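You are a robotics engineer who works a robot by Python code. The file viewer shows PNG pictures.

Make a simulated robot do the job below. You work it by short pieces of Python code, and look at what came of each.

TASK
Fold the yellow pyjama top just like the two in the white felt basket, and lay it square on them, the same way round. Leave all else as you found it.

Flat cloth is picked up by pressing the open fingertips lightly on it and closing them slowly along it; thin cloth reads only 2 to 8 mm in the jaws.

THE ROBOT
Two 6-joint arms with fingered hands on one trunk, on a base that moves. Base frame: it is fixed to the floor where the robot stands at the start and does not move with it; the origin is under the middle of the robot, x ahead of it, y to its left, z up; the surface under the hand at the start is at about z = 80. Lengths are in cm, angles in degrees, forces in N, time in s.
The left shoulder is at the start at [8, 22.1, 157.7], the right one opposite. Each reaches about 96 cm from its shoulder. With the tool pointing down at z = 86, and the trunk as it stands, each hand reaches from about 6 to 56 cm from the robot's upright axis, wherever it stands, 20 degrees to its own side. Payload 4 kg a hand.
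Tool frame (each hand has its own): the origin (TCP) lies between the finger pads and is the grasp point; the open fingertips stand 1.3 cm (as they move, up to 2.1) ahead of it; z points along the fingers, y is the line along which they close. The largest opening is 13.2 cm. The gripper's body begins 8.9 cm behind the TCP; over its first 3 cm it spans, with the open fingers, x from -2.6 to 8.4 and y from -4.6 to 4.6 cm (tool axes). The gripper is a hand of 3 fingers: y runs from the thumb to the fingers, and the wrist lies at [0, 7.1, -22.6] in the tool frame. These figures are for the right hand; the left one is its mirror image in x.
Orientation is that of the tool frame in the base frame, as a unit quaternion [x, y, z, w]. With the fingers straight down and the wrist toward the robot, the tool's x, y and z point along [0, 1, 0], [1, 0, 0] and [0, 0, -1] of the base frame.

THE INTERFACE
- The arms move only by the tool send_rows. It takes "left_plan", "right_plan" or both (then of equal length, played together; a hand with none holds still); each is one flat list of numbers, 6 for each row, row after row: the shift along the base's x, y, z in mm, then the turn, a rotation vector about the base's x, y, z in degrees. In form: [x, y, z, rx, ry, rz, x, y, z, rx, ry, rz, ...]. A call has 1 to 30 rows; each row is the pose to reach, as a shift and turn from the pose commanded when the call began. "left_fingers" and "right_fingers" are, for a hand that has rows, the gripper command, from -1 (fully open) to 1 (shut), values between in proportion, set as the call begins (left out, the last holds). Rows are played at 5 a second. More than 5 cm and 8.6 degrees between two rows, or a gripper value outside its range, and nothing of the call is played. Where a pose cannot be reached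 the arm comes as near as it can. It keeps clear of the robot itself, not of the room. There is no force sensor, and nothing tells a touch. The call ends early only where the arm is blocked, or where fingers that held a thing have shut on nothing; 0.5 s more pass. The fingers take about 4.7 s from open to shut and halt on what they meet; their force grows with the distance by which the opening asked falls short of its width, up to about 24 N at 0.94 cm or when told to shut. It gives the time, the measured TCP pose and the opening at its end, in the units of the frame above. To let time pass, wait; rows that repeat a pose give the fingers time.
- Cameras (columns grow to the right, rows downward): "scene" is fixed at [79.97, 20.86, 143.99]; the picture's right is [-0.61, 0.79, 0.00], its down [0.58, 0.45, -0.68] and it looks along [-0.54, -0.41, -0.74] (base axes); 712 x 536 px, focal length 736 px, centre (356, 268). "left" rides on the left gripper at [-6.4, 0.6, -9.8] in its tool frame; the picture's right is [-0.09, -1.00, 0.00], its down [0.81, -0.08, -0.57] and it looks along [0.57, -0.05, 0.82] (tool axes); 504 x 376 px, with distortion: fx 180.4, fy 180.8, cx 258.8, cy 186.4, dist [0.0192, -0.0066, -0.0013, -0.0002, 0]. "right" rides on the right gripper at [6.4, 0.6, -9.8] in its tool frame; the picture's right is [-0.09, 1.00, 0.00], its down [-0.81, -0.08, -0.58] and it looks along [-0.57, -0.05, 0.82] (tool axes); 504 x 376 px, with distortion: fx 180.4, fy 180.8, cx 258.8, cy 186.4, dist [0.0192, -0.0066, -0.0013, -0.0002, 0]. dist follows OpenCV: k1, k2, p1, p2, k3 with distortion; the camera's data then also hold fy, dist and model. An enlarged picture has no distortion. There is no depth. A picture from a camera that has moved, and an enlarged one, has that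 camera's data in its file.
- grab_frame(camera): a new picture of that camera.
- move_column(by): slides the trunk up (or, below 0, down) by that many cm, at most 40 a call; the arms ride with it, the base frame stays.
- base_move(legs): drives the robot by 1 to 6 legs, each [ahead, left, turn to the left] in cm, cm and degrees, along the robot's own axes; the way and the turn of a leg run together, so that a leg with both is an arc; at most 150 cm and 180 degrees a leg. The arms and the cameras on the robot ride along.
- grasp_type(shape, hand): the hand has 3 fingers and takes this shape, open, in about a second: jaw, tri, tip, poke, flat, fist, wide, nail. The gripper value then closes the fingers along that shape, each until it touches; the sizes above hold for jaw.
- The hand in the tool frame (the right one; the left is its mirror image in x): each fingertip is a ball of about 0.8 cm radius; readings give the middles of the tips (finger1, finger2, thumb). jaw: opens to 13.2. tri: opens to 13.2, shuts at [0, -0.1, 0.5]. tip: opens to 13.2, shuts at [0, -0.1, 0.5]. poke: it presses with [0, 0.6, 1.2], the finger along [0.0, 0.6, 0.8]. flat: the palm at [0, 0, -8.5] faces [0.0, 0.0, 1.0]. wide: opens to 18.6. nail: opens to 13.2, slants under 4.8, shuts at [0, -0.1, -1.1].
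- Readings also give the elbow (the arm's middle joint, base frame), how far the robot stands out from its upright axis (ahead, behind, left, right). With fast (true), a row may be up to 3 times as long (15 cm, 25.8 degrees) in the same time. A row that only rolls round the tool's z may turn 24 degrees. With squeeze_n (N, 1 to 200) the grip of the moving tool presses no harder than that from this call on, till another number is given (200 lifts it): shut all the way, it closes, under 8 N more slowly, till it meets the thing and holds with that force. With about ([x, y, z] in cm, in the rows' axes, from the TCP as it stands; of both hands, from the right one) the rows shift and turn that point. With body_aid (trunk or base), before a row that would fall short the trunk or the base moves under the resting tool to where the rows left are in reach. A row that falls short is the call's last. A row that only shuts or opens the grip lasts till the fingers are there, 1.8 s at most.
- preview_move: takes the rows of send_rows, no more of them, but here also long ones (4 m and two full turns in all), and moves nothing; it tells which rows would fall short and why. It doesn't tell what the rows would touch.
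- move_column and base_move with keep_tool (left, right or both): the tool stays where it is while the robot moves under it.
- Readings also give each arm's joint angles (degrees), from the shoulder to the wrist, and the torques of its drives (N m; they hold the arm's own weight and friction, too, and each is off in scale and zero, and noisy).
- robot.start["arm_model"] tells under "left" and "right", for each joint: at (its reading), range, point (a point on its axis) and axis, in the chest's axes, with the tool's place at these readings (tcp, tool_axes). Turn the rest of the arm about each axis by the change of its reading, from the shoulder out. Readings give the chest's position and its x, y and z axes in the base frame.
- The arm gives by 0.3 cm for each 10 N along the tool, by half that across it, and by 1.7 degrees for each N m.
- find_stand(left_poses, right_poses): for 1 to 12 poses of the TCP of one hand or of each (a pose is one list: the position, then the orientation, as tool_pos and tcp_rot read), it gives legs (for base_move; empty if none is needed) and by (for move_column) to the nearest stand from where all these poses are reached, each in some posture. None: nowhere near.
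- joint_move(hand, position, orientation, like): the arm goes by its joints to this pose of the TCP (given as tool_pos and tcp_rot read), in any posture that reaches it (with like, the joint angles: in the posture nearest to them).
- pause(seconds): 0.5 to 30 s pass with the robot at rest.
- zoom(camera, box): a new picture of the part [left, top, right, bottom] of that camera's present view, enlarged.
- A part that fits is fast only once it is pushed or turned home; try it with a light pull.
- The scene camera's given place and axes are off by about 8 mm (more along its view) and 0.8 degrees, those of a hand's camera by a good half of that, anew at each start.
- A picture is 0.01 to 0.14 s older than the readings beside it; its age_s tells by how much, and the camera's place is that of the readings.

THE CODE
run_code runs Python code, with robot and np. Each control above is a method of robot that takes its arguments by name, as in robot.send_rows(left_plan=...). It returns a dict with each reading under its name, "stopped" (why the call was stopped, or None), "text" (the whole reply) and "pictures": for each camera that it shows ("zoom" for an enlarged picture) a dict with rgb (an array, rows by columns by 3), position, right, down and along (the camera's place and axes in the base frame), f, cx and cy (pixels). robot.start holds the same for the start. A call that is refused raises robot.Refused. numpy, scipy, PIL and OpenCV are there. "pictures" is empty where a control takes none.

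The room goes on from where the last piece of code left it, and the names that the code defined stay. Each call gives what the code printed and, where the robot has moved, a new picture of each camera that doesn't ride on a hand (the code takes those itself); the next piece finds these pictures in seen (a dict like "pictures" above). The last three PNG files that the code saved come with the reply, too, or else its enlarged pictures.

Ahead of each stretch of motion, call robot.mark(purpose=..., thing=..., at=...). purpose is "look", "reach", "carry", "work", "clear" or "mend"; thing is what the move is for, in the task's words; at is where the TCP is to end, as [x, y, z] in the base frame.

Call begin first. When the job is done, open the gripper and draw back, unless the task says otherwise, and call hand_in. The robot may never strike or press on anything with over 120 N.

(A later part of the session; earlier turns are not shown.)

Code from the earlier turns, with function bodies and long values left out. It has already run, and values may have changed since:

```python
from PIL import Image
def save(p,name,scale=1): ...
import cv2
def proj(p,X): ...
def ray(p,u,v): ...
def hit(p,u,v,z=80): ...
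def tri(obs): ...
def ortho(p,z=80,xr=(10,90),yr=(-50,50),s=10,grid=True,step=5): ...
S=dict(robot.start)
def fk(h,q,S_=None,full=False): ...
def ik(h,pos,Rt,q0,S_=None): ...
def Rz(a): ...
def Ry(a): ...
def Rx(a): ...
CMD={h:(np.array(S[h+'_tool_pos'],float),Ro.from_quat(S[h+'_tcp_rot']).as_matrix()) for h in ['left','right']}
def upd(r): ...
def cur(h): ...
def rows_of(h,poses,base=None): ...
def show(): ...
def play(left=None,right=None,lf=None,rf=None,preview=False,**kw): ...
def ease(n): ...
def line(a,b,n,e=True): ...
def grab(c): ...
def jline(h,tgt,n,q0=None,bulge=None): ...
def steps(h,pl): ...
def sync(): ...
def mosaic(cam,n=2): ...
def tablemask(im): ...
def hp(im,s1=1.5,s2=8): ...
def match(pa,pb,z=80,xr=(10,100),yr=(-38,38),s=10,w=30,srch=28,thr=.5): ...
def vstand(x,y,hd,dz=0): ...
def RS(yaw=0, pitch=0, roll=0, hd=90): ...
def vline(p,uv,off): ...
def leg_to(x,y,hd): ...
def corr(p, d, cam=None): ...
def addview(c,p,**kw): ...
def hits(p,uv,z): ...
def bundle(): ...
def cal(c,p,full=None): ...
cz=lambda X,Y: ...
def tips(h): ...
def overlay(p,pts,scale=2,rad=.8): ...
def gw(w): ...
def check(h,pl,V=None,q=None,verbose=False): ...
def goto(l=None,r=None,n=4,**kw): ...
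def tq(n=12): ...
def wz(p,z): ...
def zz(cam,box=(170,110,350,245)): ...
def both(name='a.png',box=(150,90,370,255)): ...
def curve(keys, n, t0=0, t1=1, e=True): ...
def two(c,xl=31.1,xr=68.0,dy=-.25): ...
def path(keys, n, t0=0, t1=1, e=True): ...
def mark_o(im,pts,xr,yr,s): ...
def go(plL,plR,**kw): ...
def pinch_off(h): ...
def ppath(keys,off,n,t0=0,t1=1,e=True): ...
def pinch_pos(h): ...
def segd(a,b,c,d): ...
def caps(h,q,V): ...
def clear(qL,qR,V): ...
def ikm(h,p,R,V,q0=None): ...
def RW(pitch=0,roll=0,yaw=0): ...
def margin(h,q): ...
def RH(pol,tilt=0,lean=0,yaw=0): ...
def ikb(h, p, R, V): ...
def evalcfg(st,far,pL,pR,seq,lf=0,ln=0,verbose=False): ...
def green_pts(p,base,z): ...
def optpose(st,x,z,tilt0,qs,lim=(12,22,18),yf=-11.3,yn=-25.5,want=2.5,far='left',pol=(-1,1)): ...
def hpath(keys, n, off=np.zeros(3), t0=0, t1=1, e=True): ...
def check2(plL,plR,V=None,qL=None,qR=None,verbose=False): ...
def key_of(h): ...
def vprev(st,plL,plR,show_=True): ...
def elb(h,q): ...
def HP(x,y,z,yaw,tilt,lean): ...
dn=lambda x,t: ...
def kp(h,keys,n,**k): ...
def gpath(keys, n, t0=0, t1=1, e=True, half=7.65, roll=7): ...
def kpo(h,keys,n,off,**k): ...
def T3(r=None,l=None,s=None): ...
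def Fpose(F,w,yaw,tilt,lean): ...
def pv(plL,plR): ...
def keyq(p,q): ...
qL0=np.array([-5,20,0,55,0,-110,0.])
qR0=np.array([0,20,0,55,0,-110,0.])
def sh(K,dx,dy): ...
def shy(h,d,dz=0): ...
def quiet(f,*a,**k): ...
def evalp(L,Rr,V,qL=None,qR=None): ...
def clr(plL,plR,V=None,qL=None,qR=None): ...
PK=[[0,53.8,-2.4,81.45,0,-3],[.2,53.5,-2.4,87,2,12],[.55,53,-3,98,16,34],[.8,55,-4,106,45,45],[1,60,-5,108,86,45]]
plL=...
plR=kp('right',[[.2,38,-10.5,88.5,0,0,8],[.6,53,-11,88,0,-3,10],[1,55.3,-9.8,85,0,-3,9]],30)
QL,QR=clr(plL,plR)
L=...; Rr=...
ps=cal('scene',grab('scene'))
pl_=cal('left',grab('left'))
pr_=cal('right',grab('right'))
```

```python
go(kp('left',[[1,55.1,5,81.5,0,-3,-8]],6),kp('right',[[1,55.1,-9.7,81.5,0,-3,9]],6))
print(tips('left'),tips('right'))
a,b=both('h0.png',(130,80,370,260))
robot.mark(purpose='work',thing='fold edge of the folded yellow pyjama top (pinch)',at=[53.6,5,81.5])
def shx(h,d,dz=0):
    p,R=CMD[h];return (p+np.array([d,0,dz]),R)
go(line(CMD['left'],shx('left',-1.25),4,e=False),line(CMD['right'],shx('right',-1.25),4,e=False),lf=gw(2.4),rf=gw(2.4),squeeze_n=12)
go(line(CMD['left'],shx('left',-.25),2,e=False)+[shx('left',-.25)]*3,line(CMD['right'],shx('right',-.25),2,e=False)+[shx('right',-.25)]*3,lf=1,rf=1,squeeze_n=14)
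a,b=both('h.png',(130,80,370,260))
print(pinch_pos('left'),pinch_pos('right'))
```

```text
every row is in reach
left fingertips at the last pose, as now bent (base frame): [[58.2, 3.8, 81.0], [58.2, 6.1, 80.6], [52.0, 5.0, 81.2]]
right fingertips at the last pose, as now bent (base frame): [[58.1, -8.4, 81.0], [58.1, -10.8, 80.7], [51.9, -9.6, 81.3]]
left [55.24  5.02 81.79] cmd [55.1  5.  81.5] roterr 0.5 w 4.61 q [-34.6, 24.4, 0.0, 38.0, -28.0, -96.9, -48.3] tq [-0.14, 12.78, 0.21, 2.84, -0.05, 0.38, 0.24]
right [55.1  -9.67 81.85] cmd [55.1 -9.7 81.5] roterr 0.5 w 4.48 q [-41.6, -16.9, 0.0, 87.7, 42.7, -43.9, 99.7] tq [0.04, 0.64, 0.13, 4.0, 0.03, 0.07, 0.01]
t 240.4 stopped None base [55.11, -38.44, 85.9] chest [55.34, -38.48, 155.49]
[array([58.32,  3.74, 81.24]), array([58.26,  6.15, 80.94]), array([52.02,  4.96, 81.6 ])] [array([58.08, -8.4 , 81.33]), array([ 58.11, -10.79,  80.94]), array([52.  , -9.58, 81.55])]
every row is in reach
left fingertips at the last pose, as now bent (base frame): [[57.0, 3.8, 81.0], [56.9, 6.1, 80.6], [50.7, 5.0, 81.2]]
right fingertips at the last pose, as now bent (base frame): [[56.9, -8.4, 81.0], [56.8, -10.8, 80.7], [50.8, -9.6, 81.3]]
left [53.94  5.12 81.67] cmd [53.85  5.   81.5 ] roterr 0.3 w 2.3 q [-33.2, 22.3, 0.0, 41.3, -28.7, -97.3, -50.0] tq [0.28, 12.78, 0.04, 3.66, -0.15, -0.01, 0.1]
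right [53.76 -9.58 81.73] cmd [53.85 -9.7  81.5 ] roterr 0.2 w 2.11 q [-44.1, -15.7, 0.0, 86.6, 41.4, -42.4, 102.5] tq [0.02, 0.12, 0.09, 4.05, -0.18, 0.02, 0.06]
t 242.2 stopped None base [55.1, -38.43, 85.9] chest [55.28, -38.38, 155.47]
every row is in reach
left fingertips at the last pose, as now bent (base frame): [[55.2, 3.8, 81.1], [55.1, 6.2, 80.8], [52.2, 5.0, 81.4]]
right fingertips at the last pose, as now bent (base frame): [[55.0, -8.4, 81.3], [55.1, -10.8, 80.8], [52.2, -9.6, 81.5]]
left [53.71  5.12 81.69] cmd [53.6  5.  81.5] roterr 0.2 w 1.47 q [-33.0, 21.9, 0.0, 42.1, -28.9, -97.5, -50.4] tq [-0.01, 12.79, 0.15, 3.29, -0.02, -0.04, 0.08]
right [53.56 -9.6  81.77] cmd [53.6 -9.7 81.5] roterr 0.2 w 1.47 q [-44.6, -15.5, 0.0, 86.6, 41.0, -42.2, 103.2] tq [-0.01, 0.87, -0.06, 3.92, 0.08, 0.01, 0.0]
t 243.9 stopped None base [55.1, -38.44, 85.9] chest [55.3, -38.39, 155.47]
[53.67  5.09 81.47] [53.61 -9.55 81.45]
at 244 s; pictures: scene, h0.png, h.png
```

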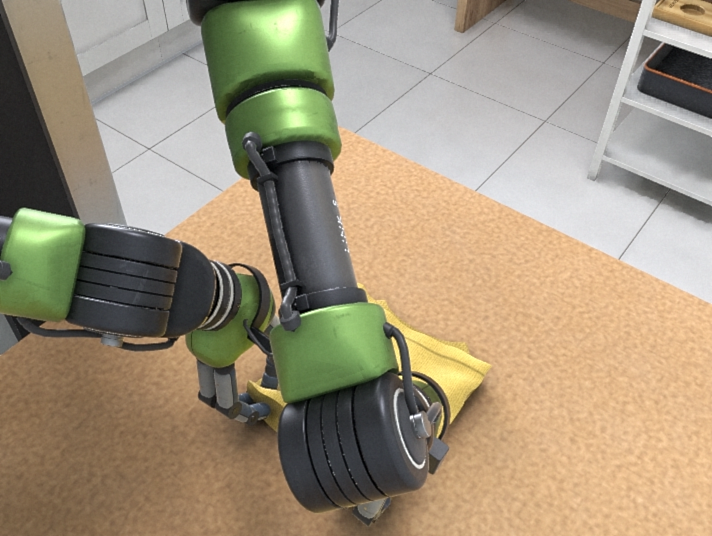

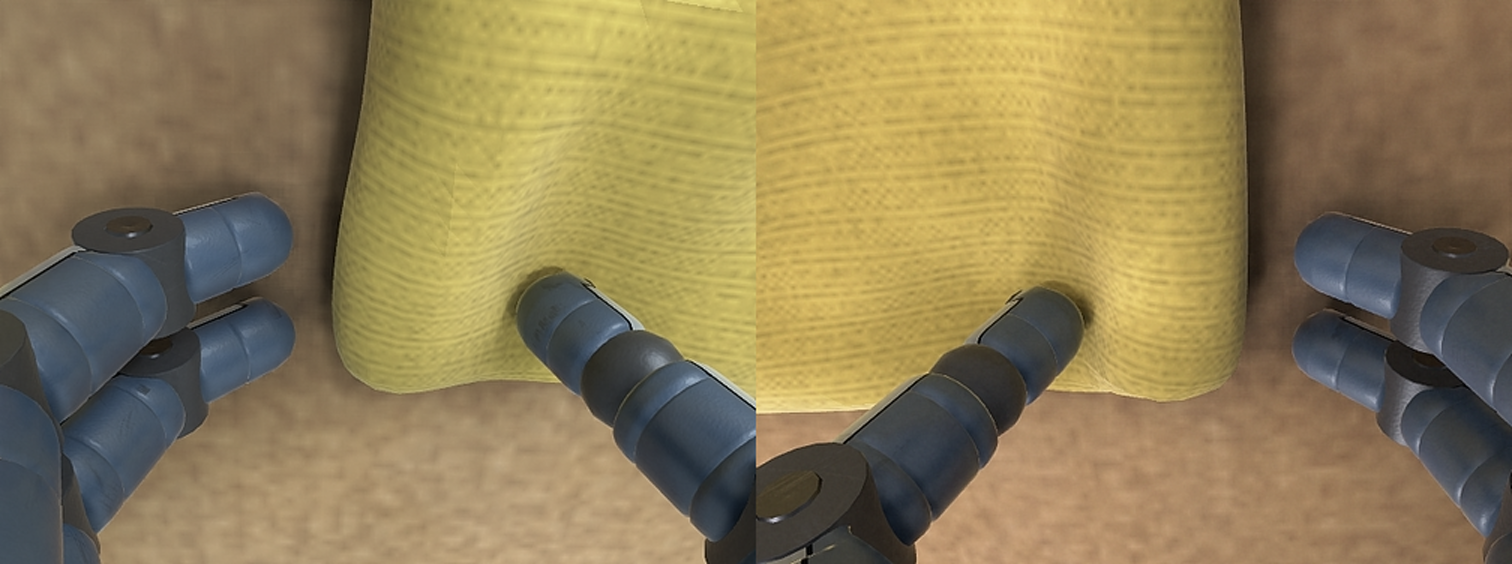

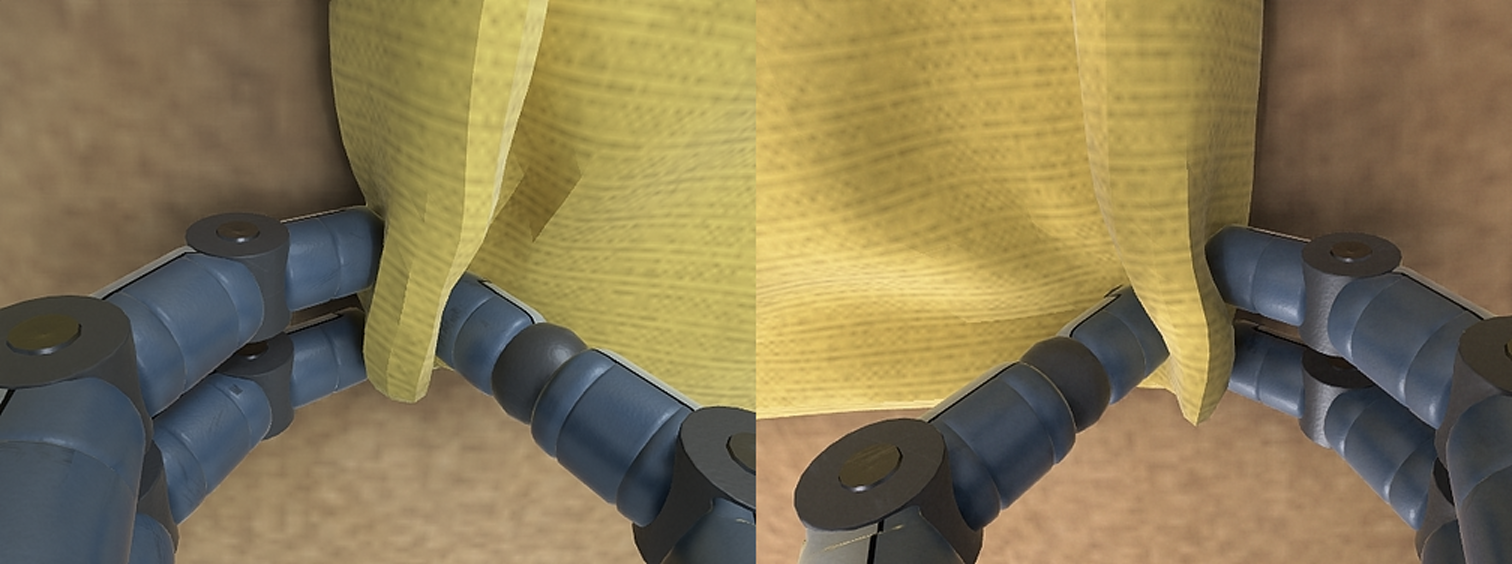

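```python
DK=[[0,97.8,-4.5,107.5,91,42],[.15,97.8,-6,104.5,91,40],[.5,97.8,-13.5,96.8,91,33],[.85,97.8,-21.5,90,91,30],[1,97.8,-25.2,87.8,91,30]]
DLp,DRp=gpath([[-.01,*DK[0][1:]]]+DK,10,e=False,half=7.35,roll=8.5)
s0=gpath([[0,*DK[0][1:]],[1,*DK[0][1:]]],1,half=7.35,roll=8.5)
ex=gpath([[0,*DK[-1][1:]],[.6,97.8,-30,87.8,91,16],[1,97.8,-31,93,91,22]],4,e=False,half=7.35,roll=8.5)
for st in [(78,-54,86,-2.2),(78,-58,86,-2.2),(78,-54,76,-2.2),(77,-56,70,-2.2),(78,-58,78,-2.2)]:
    E,C,QL,QR=evalp(s0[0]+DLp+ex[0],s0[1]+DRp+ex[1],vstand(*st),qL0,qR0)
    print(st,E,C,QL.min(0).round(),QL.max(0).round(),QR.min(0).round(),QR.max(0).round())
    vprev(st,[HP(95,-10,100,45,0,30)]+s0[0]+DLp+ex[0],[HP(103,-20,100,45,0,30)]+s0[1]+DRp+ex[1])
```

```text
(78, -54, 86, -2.2) 0.0 4.6 [ -66.   -8.    0.   90.    3. -107.   42.] [-42.  10.   0. 103.  24. -83.  68.] [  10.  -33.    0.  107.   -4. -115.  -34.] [ 24.  -3.   0. 120.   7. -92. -17.]
(78, -54, 86, -2.2) left hand would fall short: row 1, 2 (row 1: joint 5 at its end (1 is at the shoulder); short by 10.7 cm and 24.0 degrees | right hand would fall short: row 12, 13, 14, 15, 16 (row 12: the arm would meet the robot's body; short by 2.2 cm and 0.0 degrees
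(78, -58, 86, -2.2) 0.0 4.6 [ -59.   -6.    0.   87.    4. -106.   39.] [-38.  14.   0. 100.  24. -84.  62.] [   8.  -27.    0.  104.   -2. -114.  -29.] [ 19.   3.   0. 117.   7. -94. -16.]
(78, -58, 86, -2.2) left hand would fall short: row 1, 2 (row 1: joint 5 at its end (1 is at the shoulder); short by 5.8 cm and 12.0 degrees | right hand would fall short: row 2, 16 (row 2: the arm would meet the other arm; short by 15.0 cm and 42.0 degrees
(78, -54, 76, -2.2) 0.0 4.6 [ -61.  -13.    0.   95.    3. -108.   44.] [-33.   4.   0. 110.  25. -81.  72.] [  -3.  -28.    0.  104.   -1. -114.  -26.] [  7.   2.   0. 117.   7. -94. -15.]
(78, -54, 76, -2.2) left hand would fall short: row 1, 2 (row 1: joint 5 at its end (1 is at the shoulder); short by 10.5 cm and 32.0 degrees | right hand would fall short: row 2 (row 2: the arm would meet the other arm; short by 11.2 cm and 31.0 degrees
(77, -56, 70, -2.2) 0.0 4.6 [ -55.  -14.    0.   95.    3. -108.   44.] [-27.   3.   0. 111.  25. -81.  72.] [  -9.  -21.    0.   99.   -1. -112.  -24.] [ -1.   9.   0. 113.   7. -95. -15.]
(77, -56, 70, -2.2) left hand would fall short: row 1, 2 (row 1: joint 5 at its end (1 is at the shoulder); short by 10.0 cm and 35.0 degrees | right hand would fall short: row 2 (row 2: the arm would meet the other arm; short by 16.4 cm and 46.0 degrees
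(78, -58, 78, -2.2) 0.0 4.6 [ -55.  -10.    0.   92.    4. -107.   40.] [-31.   9.   0. 104.  24. -83.  65.] [  -2.  -23.    0.  101.   -1. -113.  -24.] [  6.   7.   0. 114.   7. -95. -14.]
(78, -58, 78, -2.2) left hand would fall short: row 1, 2 (row 1: joint 5 at its end (1 is at the shoulder); short by 8.7 cm and 24.0 degrees | right hand would fall short: row 2 (row 2: the arm would meet the other arm; short by 15.0 cm and 42.0 degrees
at 244 s; pictures: scene
```

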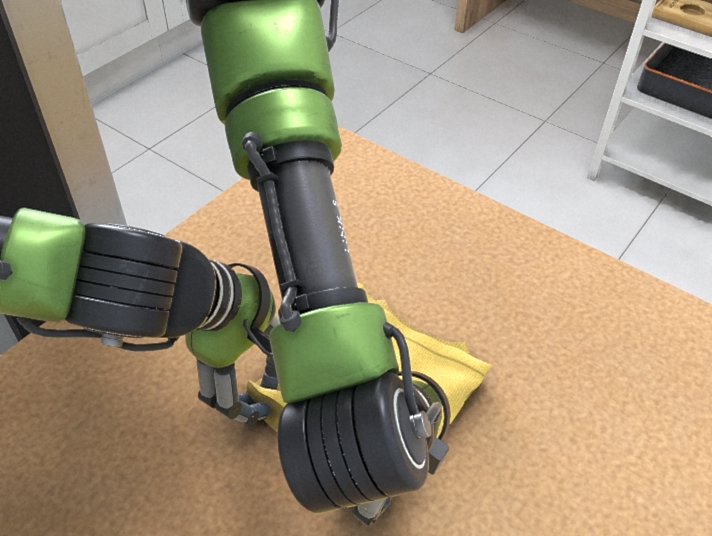

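```python
PK=[[0,53.6,-2.35,81.5,0,-3],[.13,53.4,-2,87,2,5],[.32,53.5,-.3,94,12,22],[.5,54.3,2,100,25,37],[.68,57,6.5,105.5,50,44],[1,64.8,15.9,107.5,102,42]]
L1,R1=gpath(PK,18,0,.6,half=7.35,roll=8.5)
L2,R2=gpath(PK,16,.6,1,half=7.35,roll=8.5)
QL,QR=clr(L1,R1);clr(L2,R2,None,QL[-1],QR[-1]);print(steps('left',L1),steps('right',R1))
print(pv(L1,R1));print(pv(L1[::2]+L2,R1[::2]+R2))
```

```text
left max err 0.00 qmin [ -32.   -1.    0.   45.  -28. -111.  -63.] qmax [ -8.  21.   0. 109.   7. -98. -44.] max dq 5.8
right max err 0.00 qmin [ -55.  -15.    0.   87.   -3. -102.   92.] qmax [-44.  -6.   0. 116.  39. -44. 122.] max dq 5.5
3.0fo/wr|4.9 2.4fo/wr|4.9 1.7fo/wr|4.9 1.1fo/wr|4.9 0.5fo/wr|4.9 0.0fo/wr|4.9 -0.3fo/wr|4.9 -0.5fo/wr|4.9 -0.6fo/wr|4.9 -0.5fo/wr|4.9 -0.4fo/wr|4.9 -0.2fo/wr|4.9 0.2fo/wr|4.9 0.8fo/wr|4.9 1.6fo/wr|4.9 2.6fo/wr|4.9 3.4fo/wr|4.9 4.0fo/wr|4.9
left max err 0.00 qmin [ -30.   -3.    0.  108.    4. -111.  -41.] qmax [  -8.    6.    0.  115.    8. -108.   42.] max dq 7.0
right max err 0.00 qmin [ -49.  -10.    0.  106.   -3. -113.  -14.] qmax [  -5.    7.    0.  122.    7. -102.   89.] max dq 8.7
4.5fo/wr|4.9 4.6ca/ha|4.9 4.6ca/ha|4.9 4.6ca/ha|4.9 4.6ca/ha|4.9 4.6ca/ha|4.9 4.6ca/ha|4.9 4.6ca/ha|4.9 4.6ca/ha|4.9 4.6ca/ha|4.9 4.6ca/ha|4.9 4.6ca/ha|4.9 4.6ca/ha|4.9 4.6ca/ha|4.9 4.6ca/ha|4.9 4.6ca/ha|4.9
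(np.float64(1.5617813584350115), np.float64(4.689695136220605)) (np.float64(1.6032441453560478), np.float64(4.689695136220605))
every row is in reach
every row is in reach
at 244 s; pictures: scene
```

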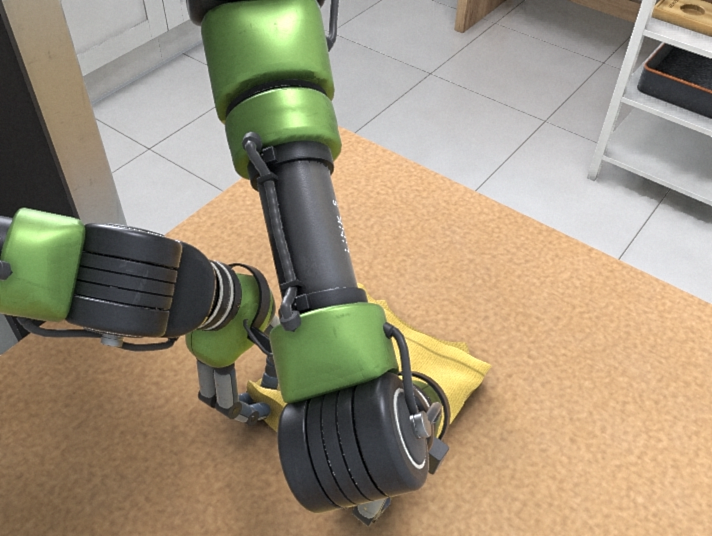

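```python
robot.mark(purpose='carry',thing='folded yellow pyjama top',at=[float(v) for v in L1[-1][0]])
go(L1,R1,squeeze_n=18)
a=grab('left');b=grab('right')
Image.fromarray(cv2.resize(np.hstack([a['rgb'],b['rgb']]),None,fx=1.6,fy=1.6,interpolation=cv2.INTER_CUBIC)).save('h.png')
zs2=zz('scene',(230,230,630,530));save(zs2,'zs.png',1.5)
```

```text
every row is in reach
left fingertips at the last pose, as now bent (base frame): [[52.6, 9.7, 104.2], [51.4, 11.7, 103.8], [50.5, 9.6, 102.7]]
right fingertips at the last pose, as now bent (base frame): [[60.1, 0.1, 104.1], [61.8, -1.6, 103.9], [59.5, -1.9, 102.8]]
left [ 51.09  10.14 103.53] cmd [ 51.06  10.1  103.56] roterr 0.2 w 1.18 q [-7.8, -1.6, 0.0, 109.7, 6.5, -110.9, -43.7] tq [0.11, 9.69, -0.04, 6.22, 0.22, 0.01, 0.09]
right [ 60.01  -1.45 103.56] cmd [ 60.06  -1.51 103.56] roterr 0.2 w 1.15 q [-51.1, -8.1, 0.0, 116.3, -2.9, -102.1, 92.9] tq [-0.1, 6.42, -0.22, 6.86, -0.14, 0.22, -0.04]
t 248.1 stopped None base [55.1, -38.44, 85.9] chest [55.2, -38.28, 155.46]
at 249 s; pictures: scene, h.png, zs.png
```

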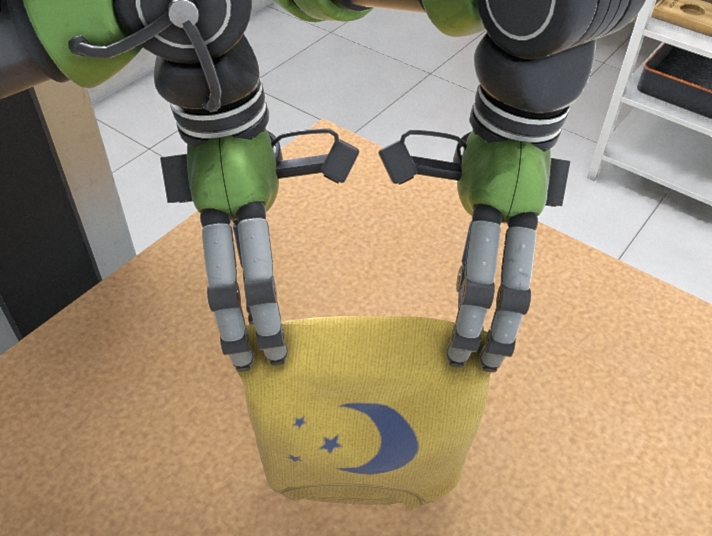

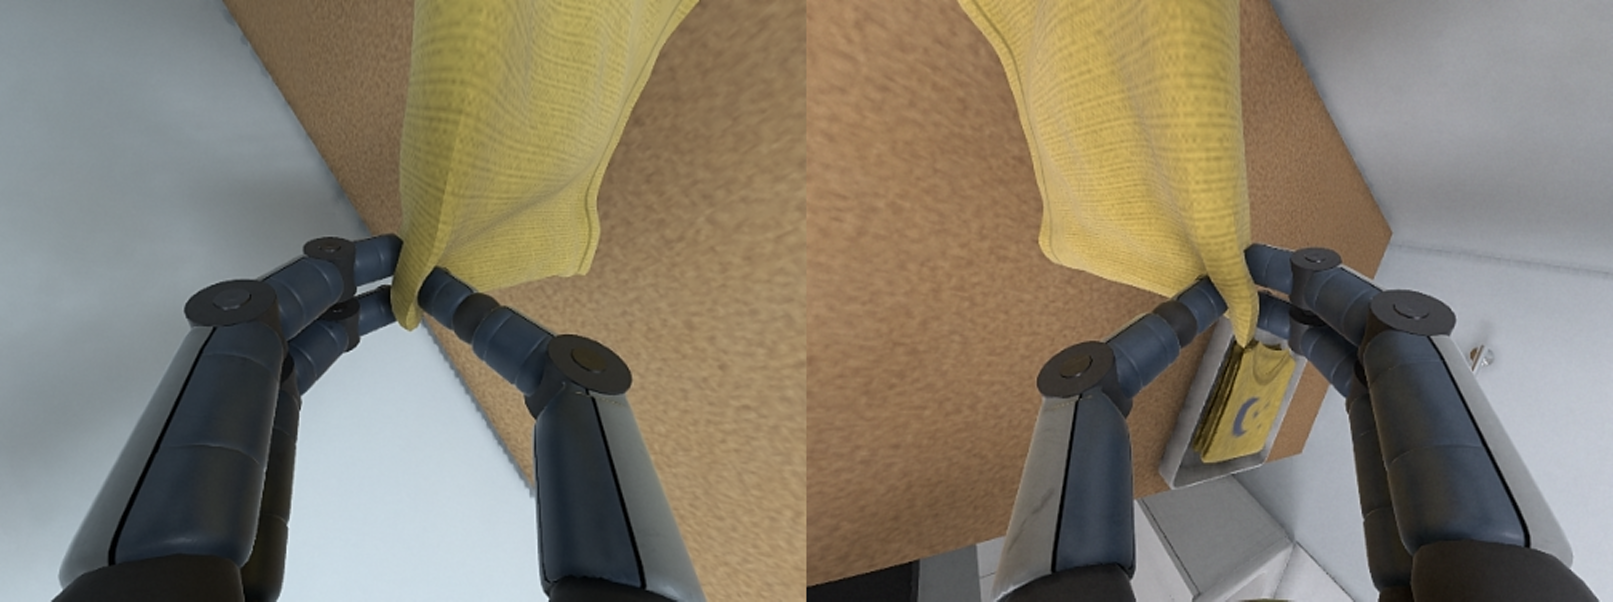

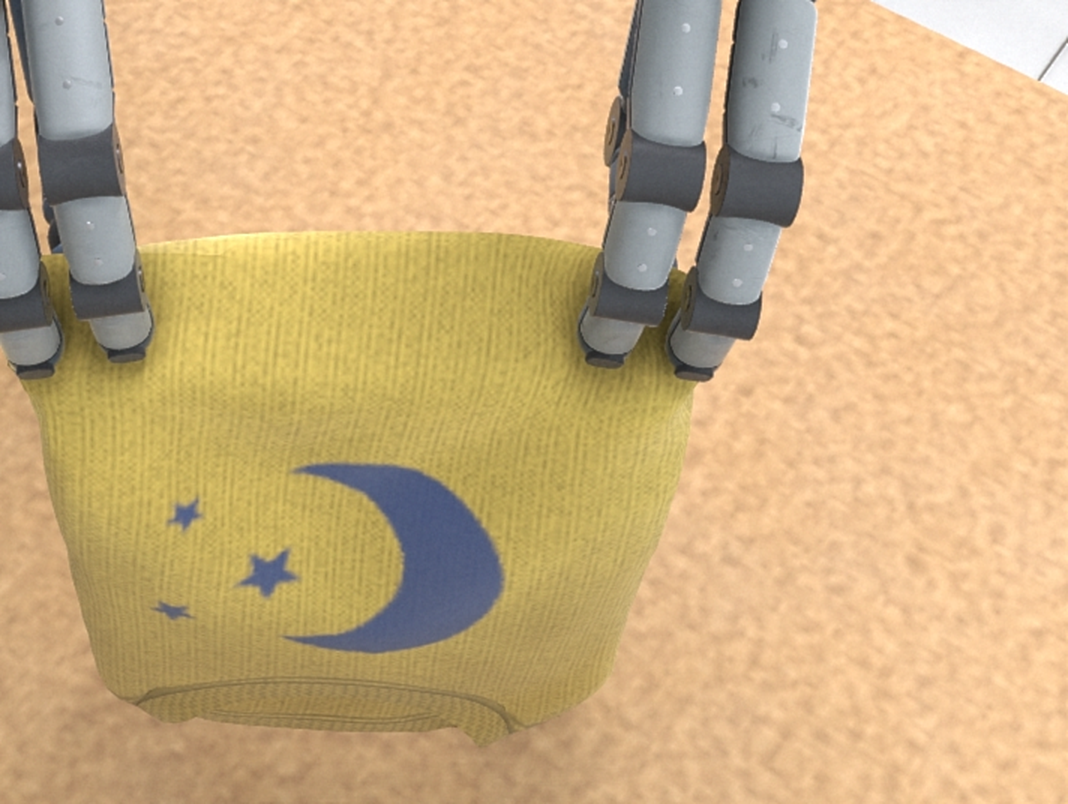

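```python
L2,R2=gpath(PK,18,.6,1,half=7.35,roll=8.5);print(steps('left',L2))
robot.mark(purpose='carry',thing='folded yellow pyjama top',at=[float(v) for v in L2[-1][0]])
go(L2,R2)
a=grab('left');b=grab('right')
Image.fromarray(cv2.resize(np.hstack([a['rgb'],b['rgb']]),None,fx=1.6,fy=1.6,interpolation=cv2.INTER_CUBIC)).save('h.png')
sc=grab('scene');save(sc,'s.png',1.5)
```

```text
(np.float64(0.6671610522918578), np.float64(4.432379817458616))
every row is in reach
left fingertips at the last pose, as now bent (base frame): [[58.7, 15.7, 108.1], [56.3, 15.3, 107.8], [57.8, 13.9, 106.9]]
right fingertips at the last pose, as now bent (base frame): [[70.6, 18.2, 108.1], [72.8, 19.0, 107.8], [72.1, 16.8, 106.8]]
left [ 57.73  14.39 107.42] cmd [ 57.61  14.37 107.5 ] roterr 0.1 w 1.15 q [-30.3, 5.0, 0.0, 108.9, 3.4, -107.8, 42.1] tq [-0.4, 11.49, 0.22, 6.17, -0.21, 0.22, 0.13]
right [ 72.04  17.48 107.45] cmd [ 71.99  17.43 107.5 ] roterr 0.2 w 1.12 q [-5.0, 6.0, 0.0, 107.8, 7.3, -113.0, -13.8] tq [0.68, 10.08, 0.02, 6.8, 0.12, 0.35, -0.06]
t 253.1 stopped None base [55.11, -38.44, 85.9] chest [55.32, -38.15, 155.46]
at 254 s; pictures: scene, h.png, s.png
```

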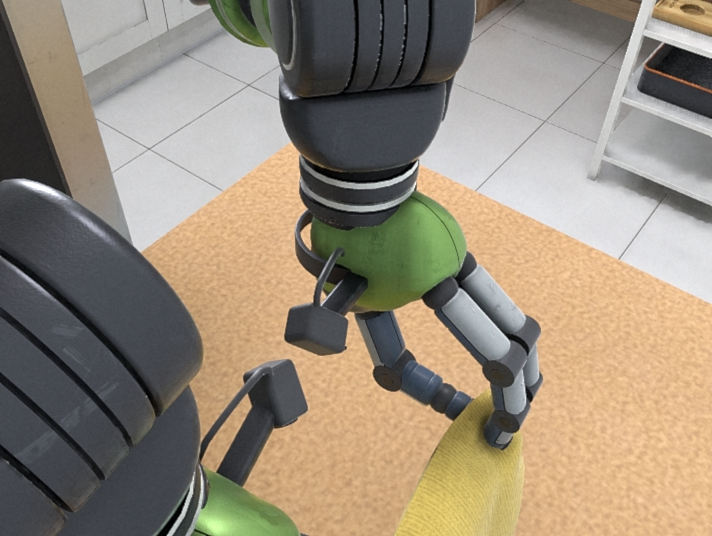

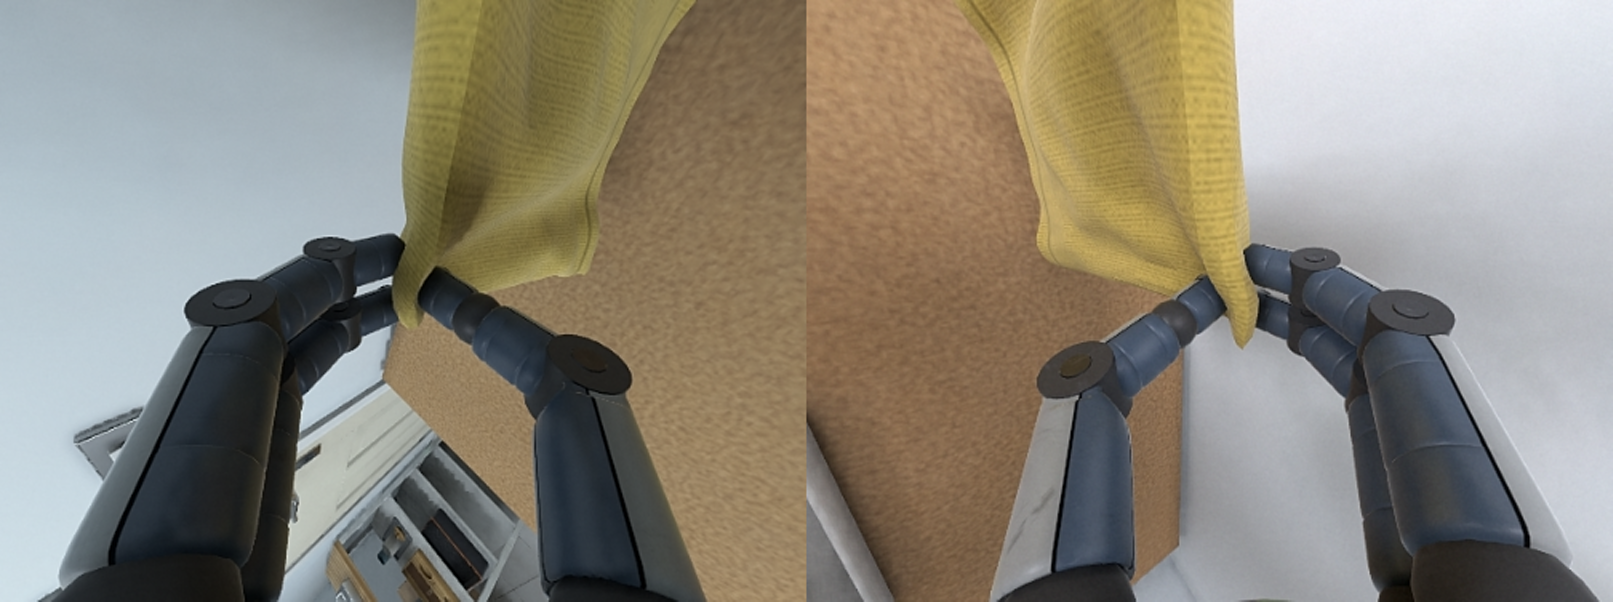

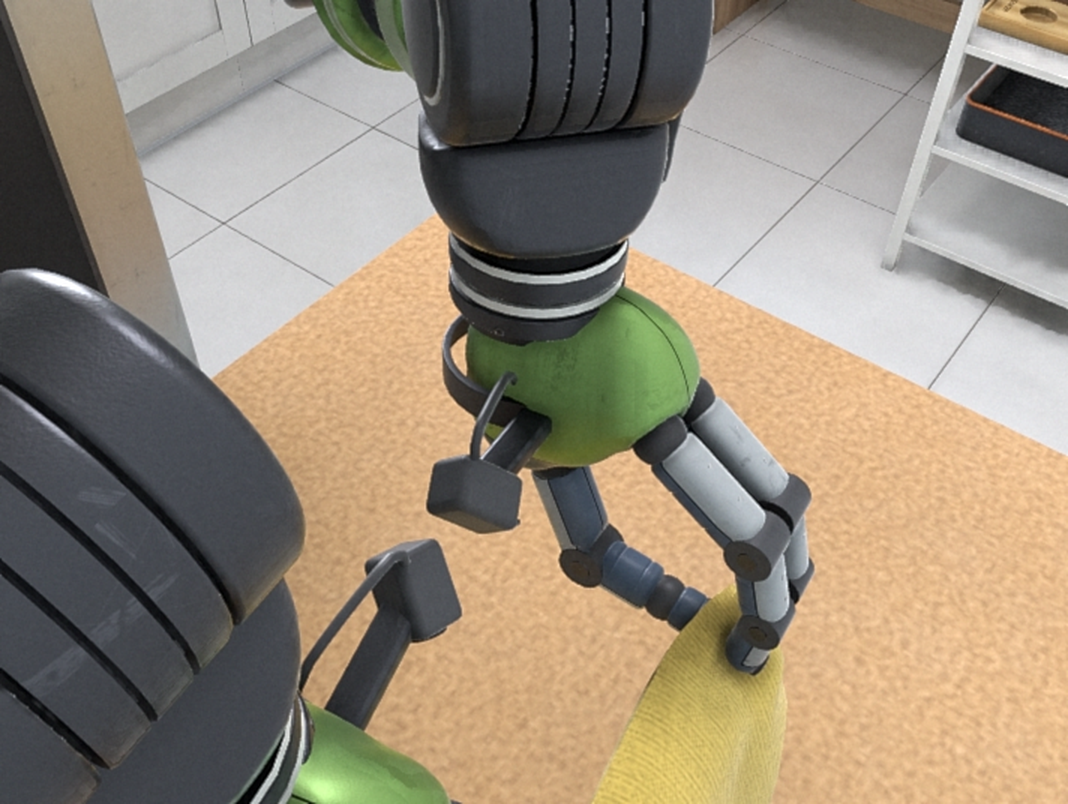

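```python
lg=leg_to(78,-56,75);print(lg)
robot.mark(purpose='carry',thing='folded yellow pyjama top',at=[90.5,-4.6,107.5])
r=robot.base_move(legs=[lg]);upd(r);print(r['stopped'],r['text'][:200]);sync();show()
print(key_of('left'),key_of('right'))
a=grab('left');b=grab('right')
Image.fromarray(cv2.resize(np.hstack([a['rgb'],b['rgb']]),None,fx=1.6,fy=1.6,interpolation=cv2.INTER_CUBIC)).save('h.png')
pl_=cal('left',a);pr_=cal('right',b)
Image.fromarray(np.hstack([ortho(pl_,84.6,(80,116),(-36,6),19),ortho(pr_,84.6,(80,116),(-36,6),19)])).save('o.png')
```

```text
[-13.54, -25.52, -10.9]
None t: 256.5
left_tool_pos: [89.84, -4.65, 107.52]
left_tcp_rot: [0.019, 0.931, 0.359, 0.066]
left_gripper_width: 1.15
left_shape: jaw
left_fingertips: [[-1.19, 1.16, 0.45], [1.17, 1.03, 0.35], [0.01, -0.
left [ 89.84  -4.65 107.52] cmd [ 89.84  -4.65 107.52] roterr 0.0 w 1.15 q [-30.3, 5.0, 0.0, 108.9, 3.4, -107.9, 42.0] tq [0.8, 11.91, 0.14, 5.96, -0.14, 0.23, 0.04]
right [104.49  -4.36 107.5 ] cmd [104.49  -4.36 107.5 ] roterr 0.0 w 1.12 q [-5.0, 5.9, 0.0, 107.8, 7.3, -112.9, -13.8] tq [0.24, 11.53, -0.2, 6.56, 0.24, 0.4, -0.04]
t 256.5 stopped None base [77.37, -56.1, 75.0] chest [77.62, -55.88, 155.46]
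[np.float64(89.84), np.float64(-4.65), np.float64(107.52), np.float64(83.63421873730235), np.float64(10.538976652323631), np.float64(41.736895263630565)] [np.float64(104.49), np.float64(-4.36), np.float64(107.5), np.float64(99.00229892756761), np.float64(-12.38212538300044), np.float64(41.37790195685402)]
at 257 s; pictures: scene, h.png, o.png
```

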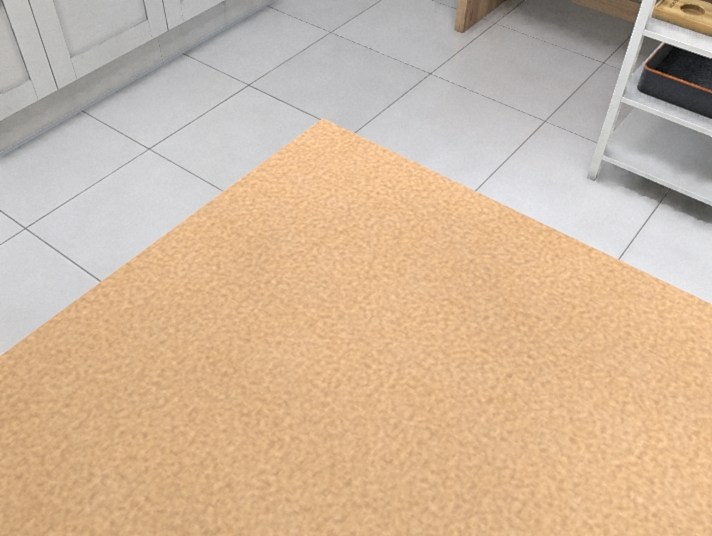

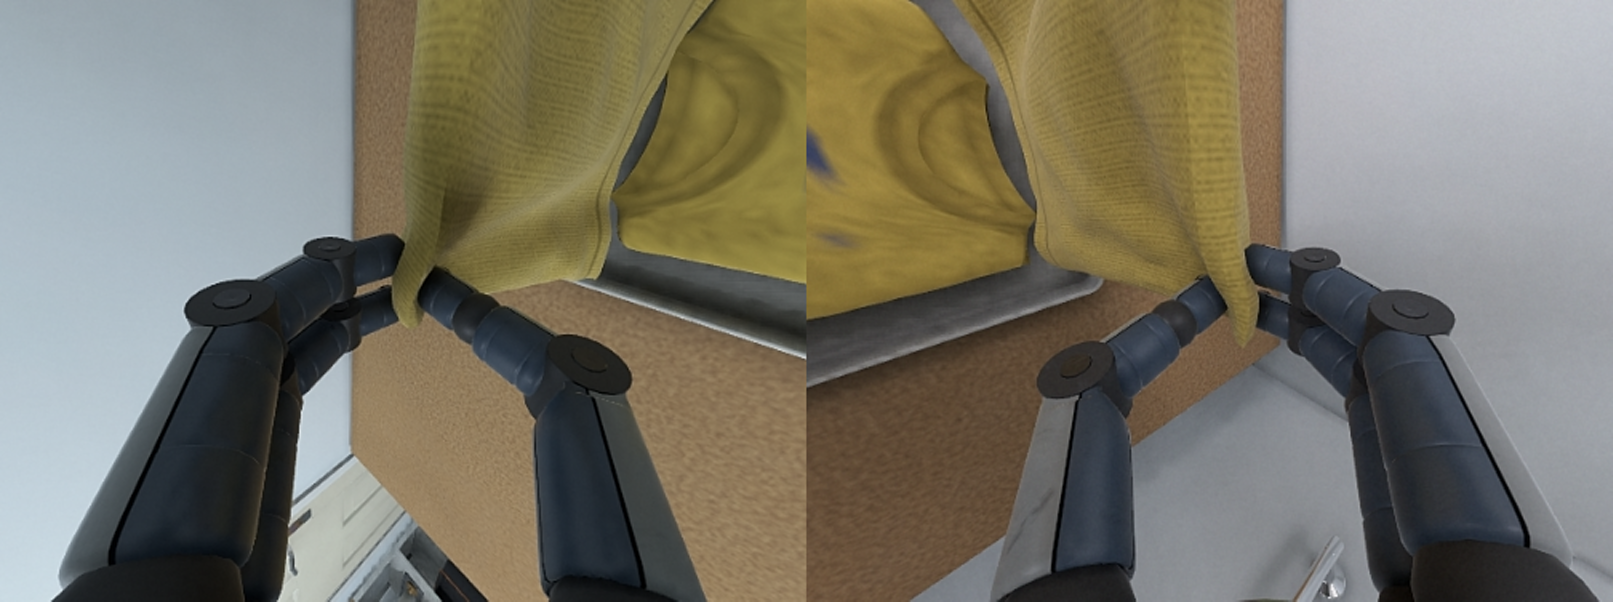

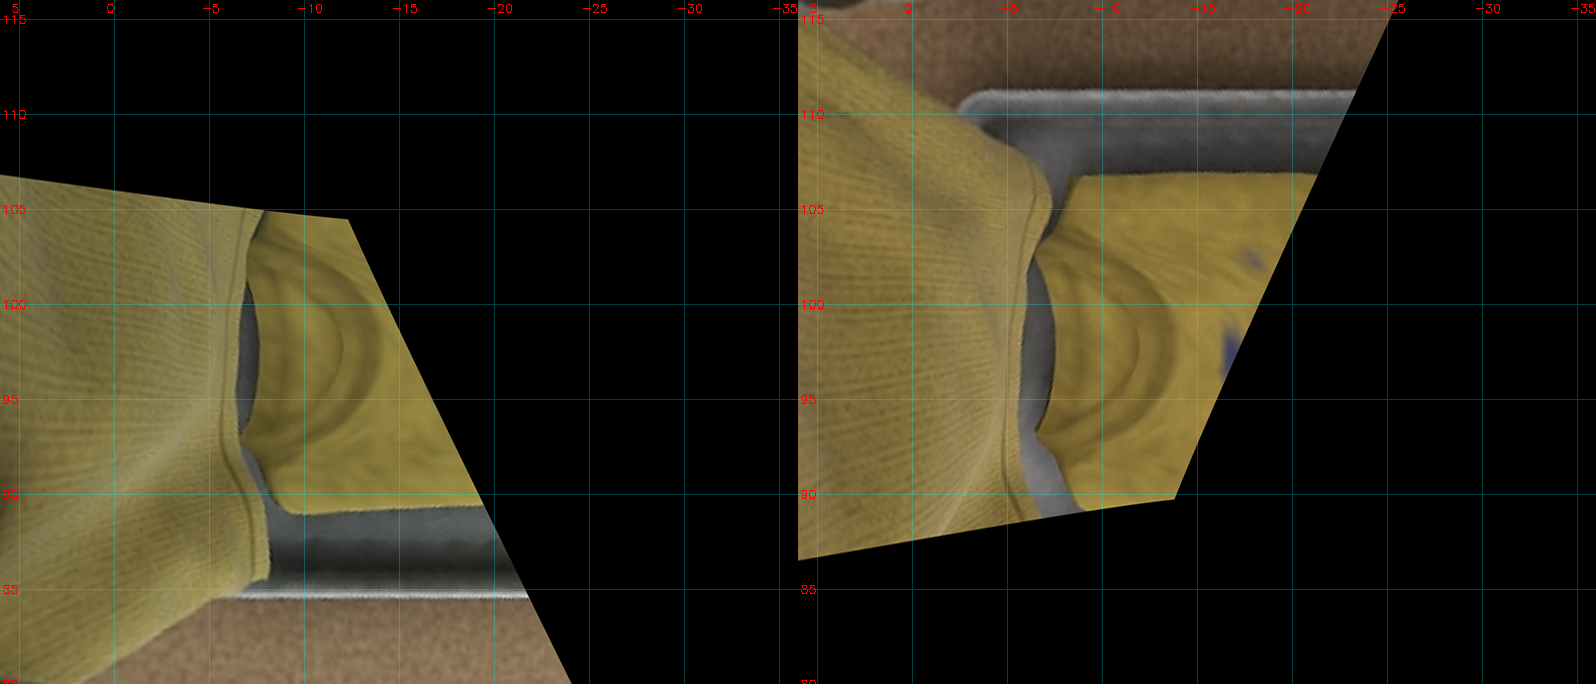

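```python
a=grab('left');b=grab('right')
pl_=cal('left',a);pr_=cal('right',b)
print(pl_['position'],pr_['position'])
Image.fromarray(np.hstack([ortho(pl_,89.5,(82,112),(-16,4),26),ortho(pr_,89.5,(82,112),(-16,4),26)])).save('o.png')
zl=zz('left',(300,0,504,200));zr=zz('right',(40,0,244,200))
Image.fromarray(cv2.resize(np.hstack([zl['rgb'],zr['rgb']]),None,fx=1.6,fy=1.6,interpolation=cv2.INTER_CUBIC)).save('h.png')
```

```text
[ 94.5  -11.   115.57] [ 99.4  -11.37 115.58]
at 258 s; pictures: o.png, h.png
```

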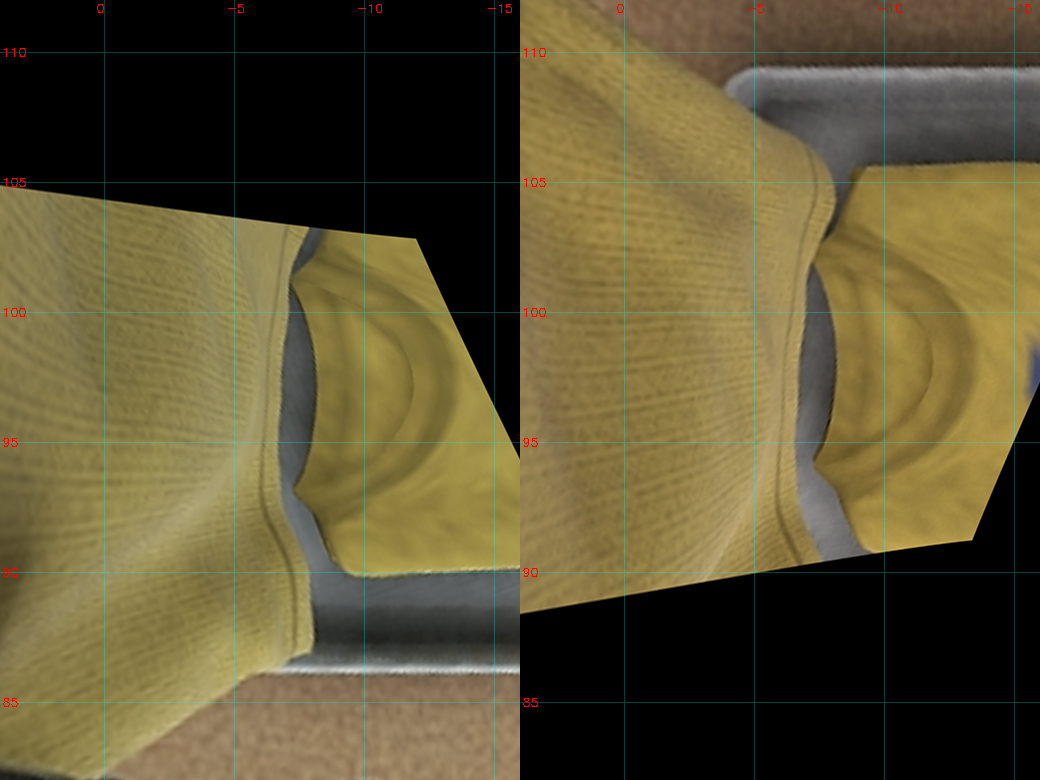

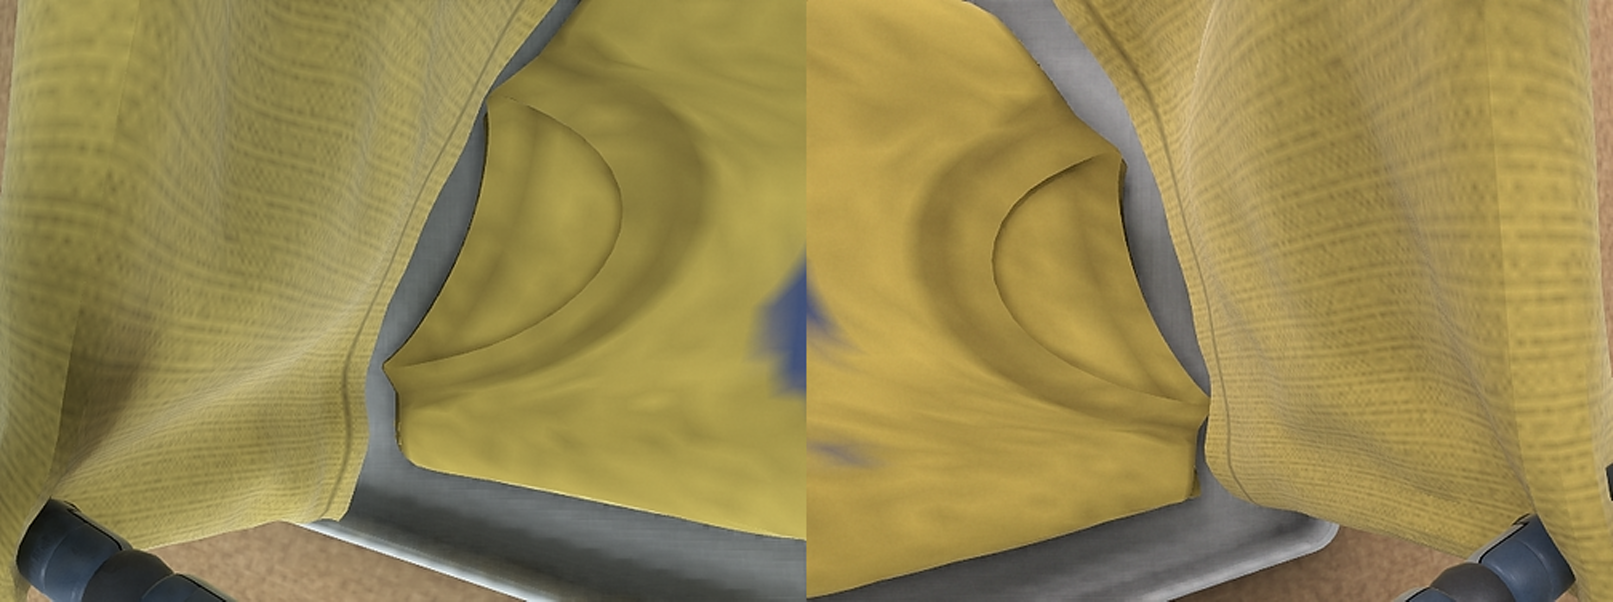

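```python
m0=(CMD['left'][0]+CMD['right'][0])/2;print(m0)
DK=[[0,*m0,91.1,42],[.22,97.95,-5.2,102.6,91.2,41],[.33,97.95,-7.6,101.2,91.2,40],[.5,98,-12.8,98.9,91.2,38],[.7,98.1,-18.4,94.6,91.2,35],[.9,98.2,-23,89.8,91.2,31],[1,98.25,-24.9,88,91.2,30]]
L1,R1=gpath(DK,20,0,.7,half=7.35,roll=8.5)
clr(L1,R1);print(steps('left',L1),steps('right',R1))
robot.mark(purpose='carry',thing='folded yellow pyjama top (onto the two in the white felt basket)',at=[90.9,-25,88])
go(L1,R1)
a=grab('left');b=grab('right')
Image.fromarray(cv2.resize(np.hstack([a['rgb'],b['rgb']]),None,fx=1.6,fy=1.6,interpolation=cv2.INTER_CUBIC)).save('h.png')
pl_=cal('left',a);pr_=cal('right',b)
Image.fromarray(np.hstack([ortho(pl_,85.5,(80,116),(-36,6),19),ortho(pr_,85.5,(80,116),(-36,6),19)])).save('o.png')
```

```text
[ 97.16  -4.51 107.51]
left max err 0.00 qmin [ -45.   -6.    0.  101.    4. -107.   42.] qmax [-30.   5.   0. 107.   8. -92.  56.] max dq 1.4
right max err 0.00 qmin [  -5.  -12.    0.  101.    5. -112.  -21.] qmax [   0.    6.    0.  107.    7. -101.  -14.] max dq 1.8
4.6ca/ha|4.9 4.6ca/ha|4.9 4.6ca/ha|4.9 4.6ca/ha|4.9 4.6ca/ha|4.9 4.6ca/ha|4.9 4.6ca/ha|4.9 4.6ca/ha|4.9 4.6ca/ha|4.9 4.6ca/ha|4.9 4.6ca/ha|4.9 4.6ca/ha|4.9 4.6ca/ha|4.9 4.6ca/ha|4.9 4.6ca/ha|4.9 4.6ca/ha|4.9 4.6ca/ha|4.9 4.6ca/ha|4.9 4.6ca/ha|4.9 4.6ca/ha|4.9
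(np.float64(1.4958575551355928), np.float64(0.5323908480227596)) (np.float64(1.4958575551355928), np.float64(0.5323908480227589))
every row is in reach
left fingertips at the last pose, as now bent (base frame): [[91.9, -17.3, 95.1], [89.5, -17.3, 94.7], [90.7, -19.0, 94.0]]
right fingertips at the last pose, as now bent (base frame): [[104.1, -17.2, 95.0], [106.4, -16.8, 94.7], [105.4, -18.9, 93.9]]
left [ 90.6  -18.42  94.56] cmd [ 90.75 -18.55  94.6 ] roterr 0.2 w 1.15 q [-44.8, -6.6, 0.0, 101.6, 7.9, -91.8, 56.4] tq [0.34, 7.88, 0.05, 5.99, 0.05, 0.02, 0.0]
right [105.3  -18.08  94.6 ] cmd [105.45 -18.25  94.6 ] roterr 0.4 w 1.06 q [0.3, -12.8, 0.0, 107.3, 4.7, -101.0, -20.9] tq [0.51, 3.91, -0.06, 6.86, 0.16, 0.17, -0.02]
t 262.3 stopped None base [77.36, -56.09, 75.0] chest [77.41, -55.84, 155.46]
at 262 s; pictures: scene, h.png, o.png
```

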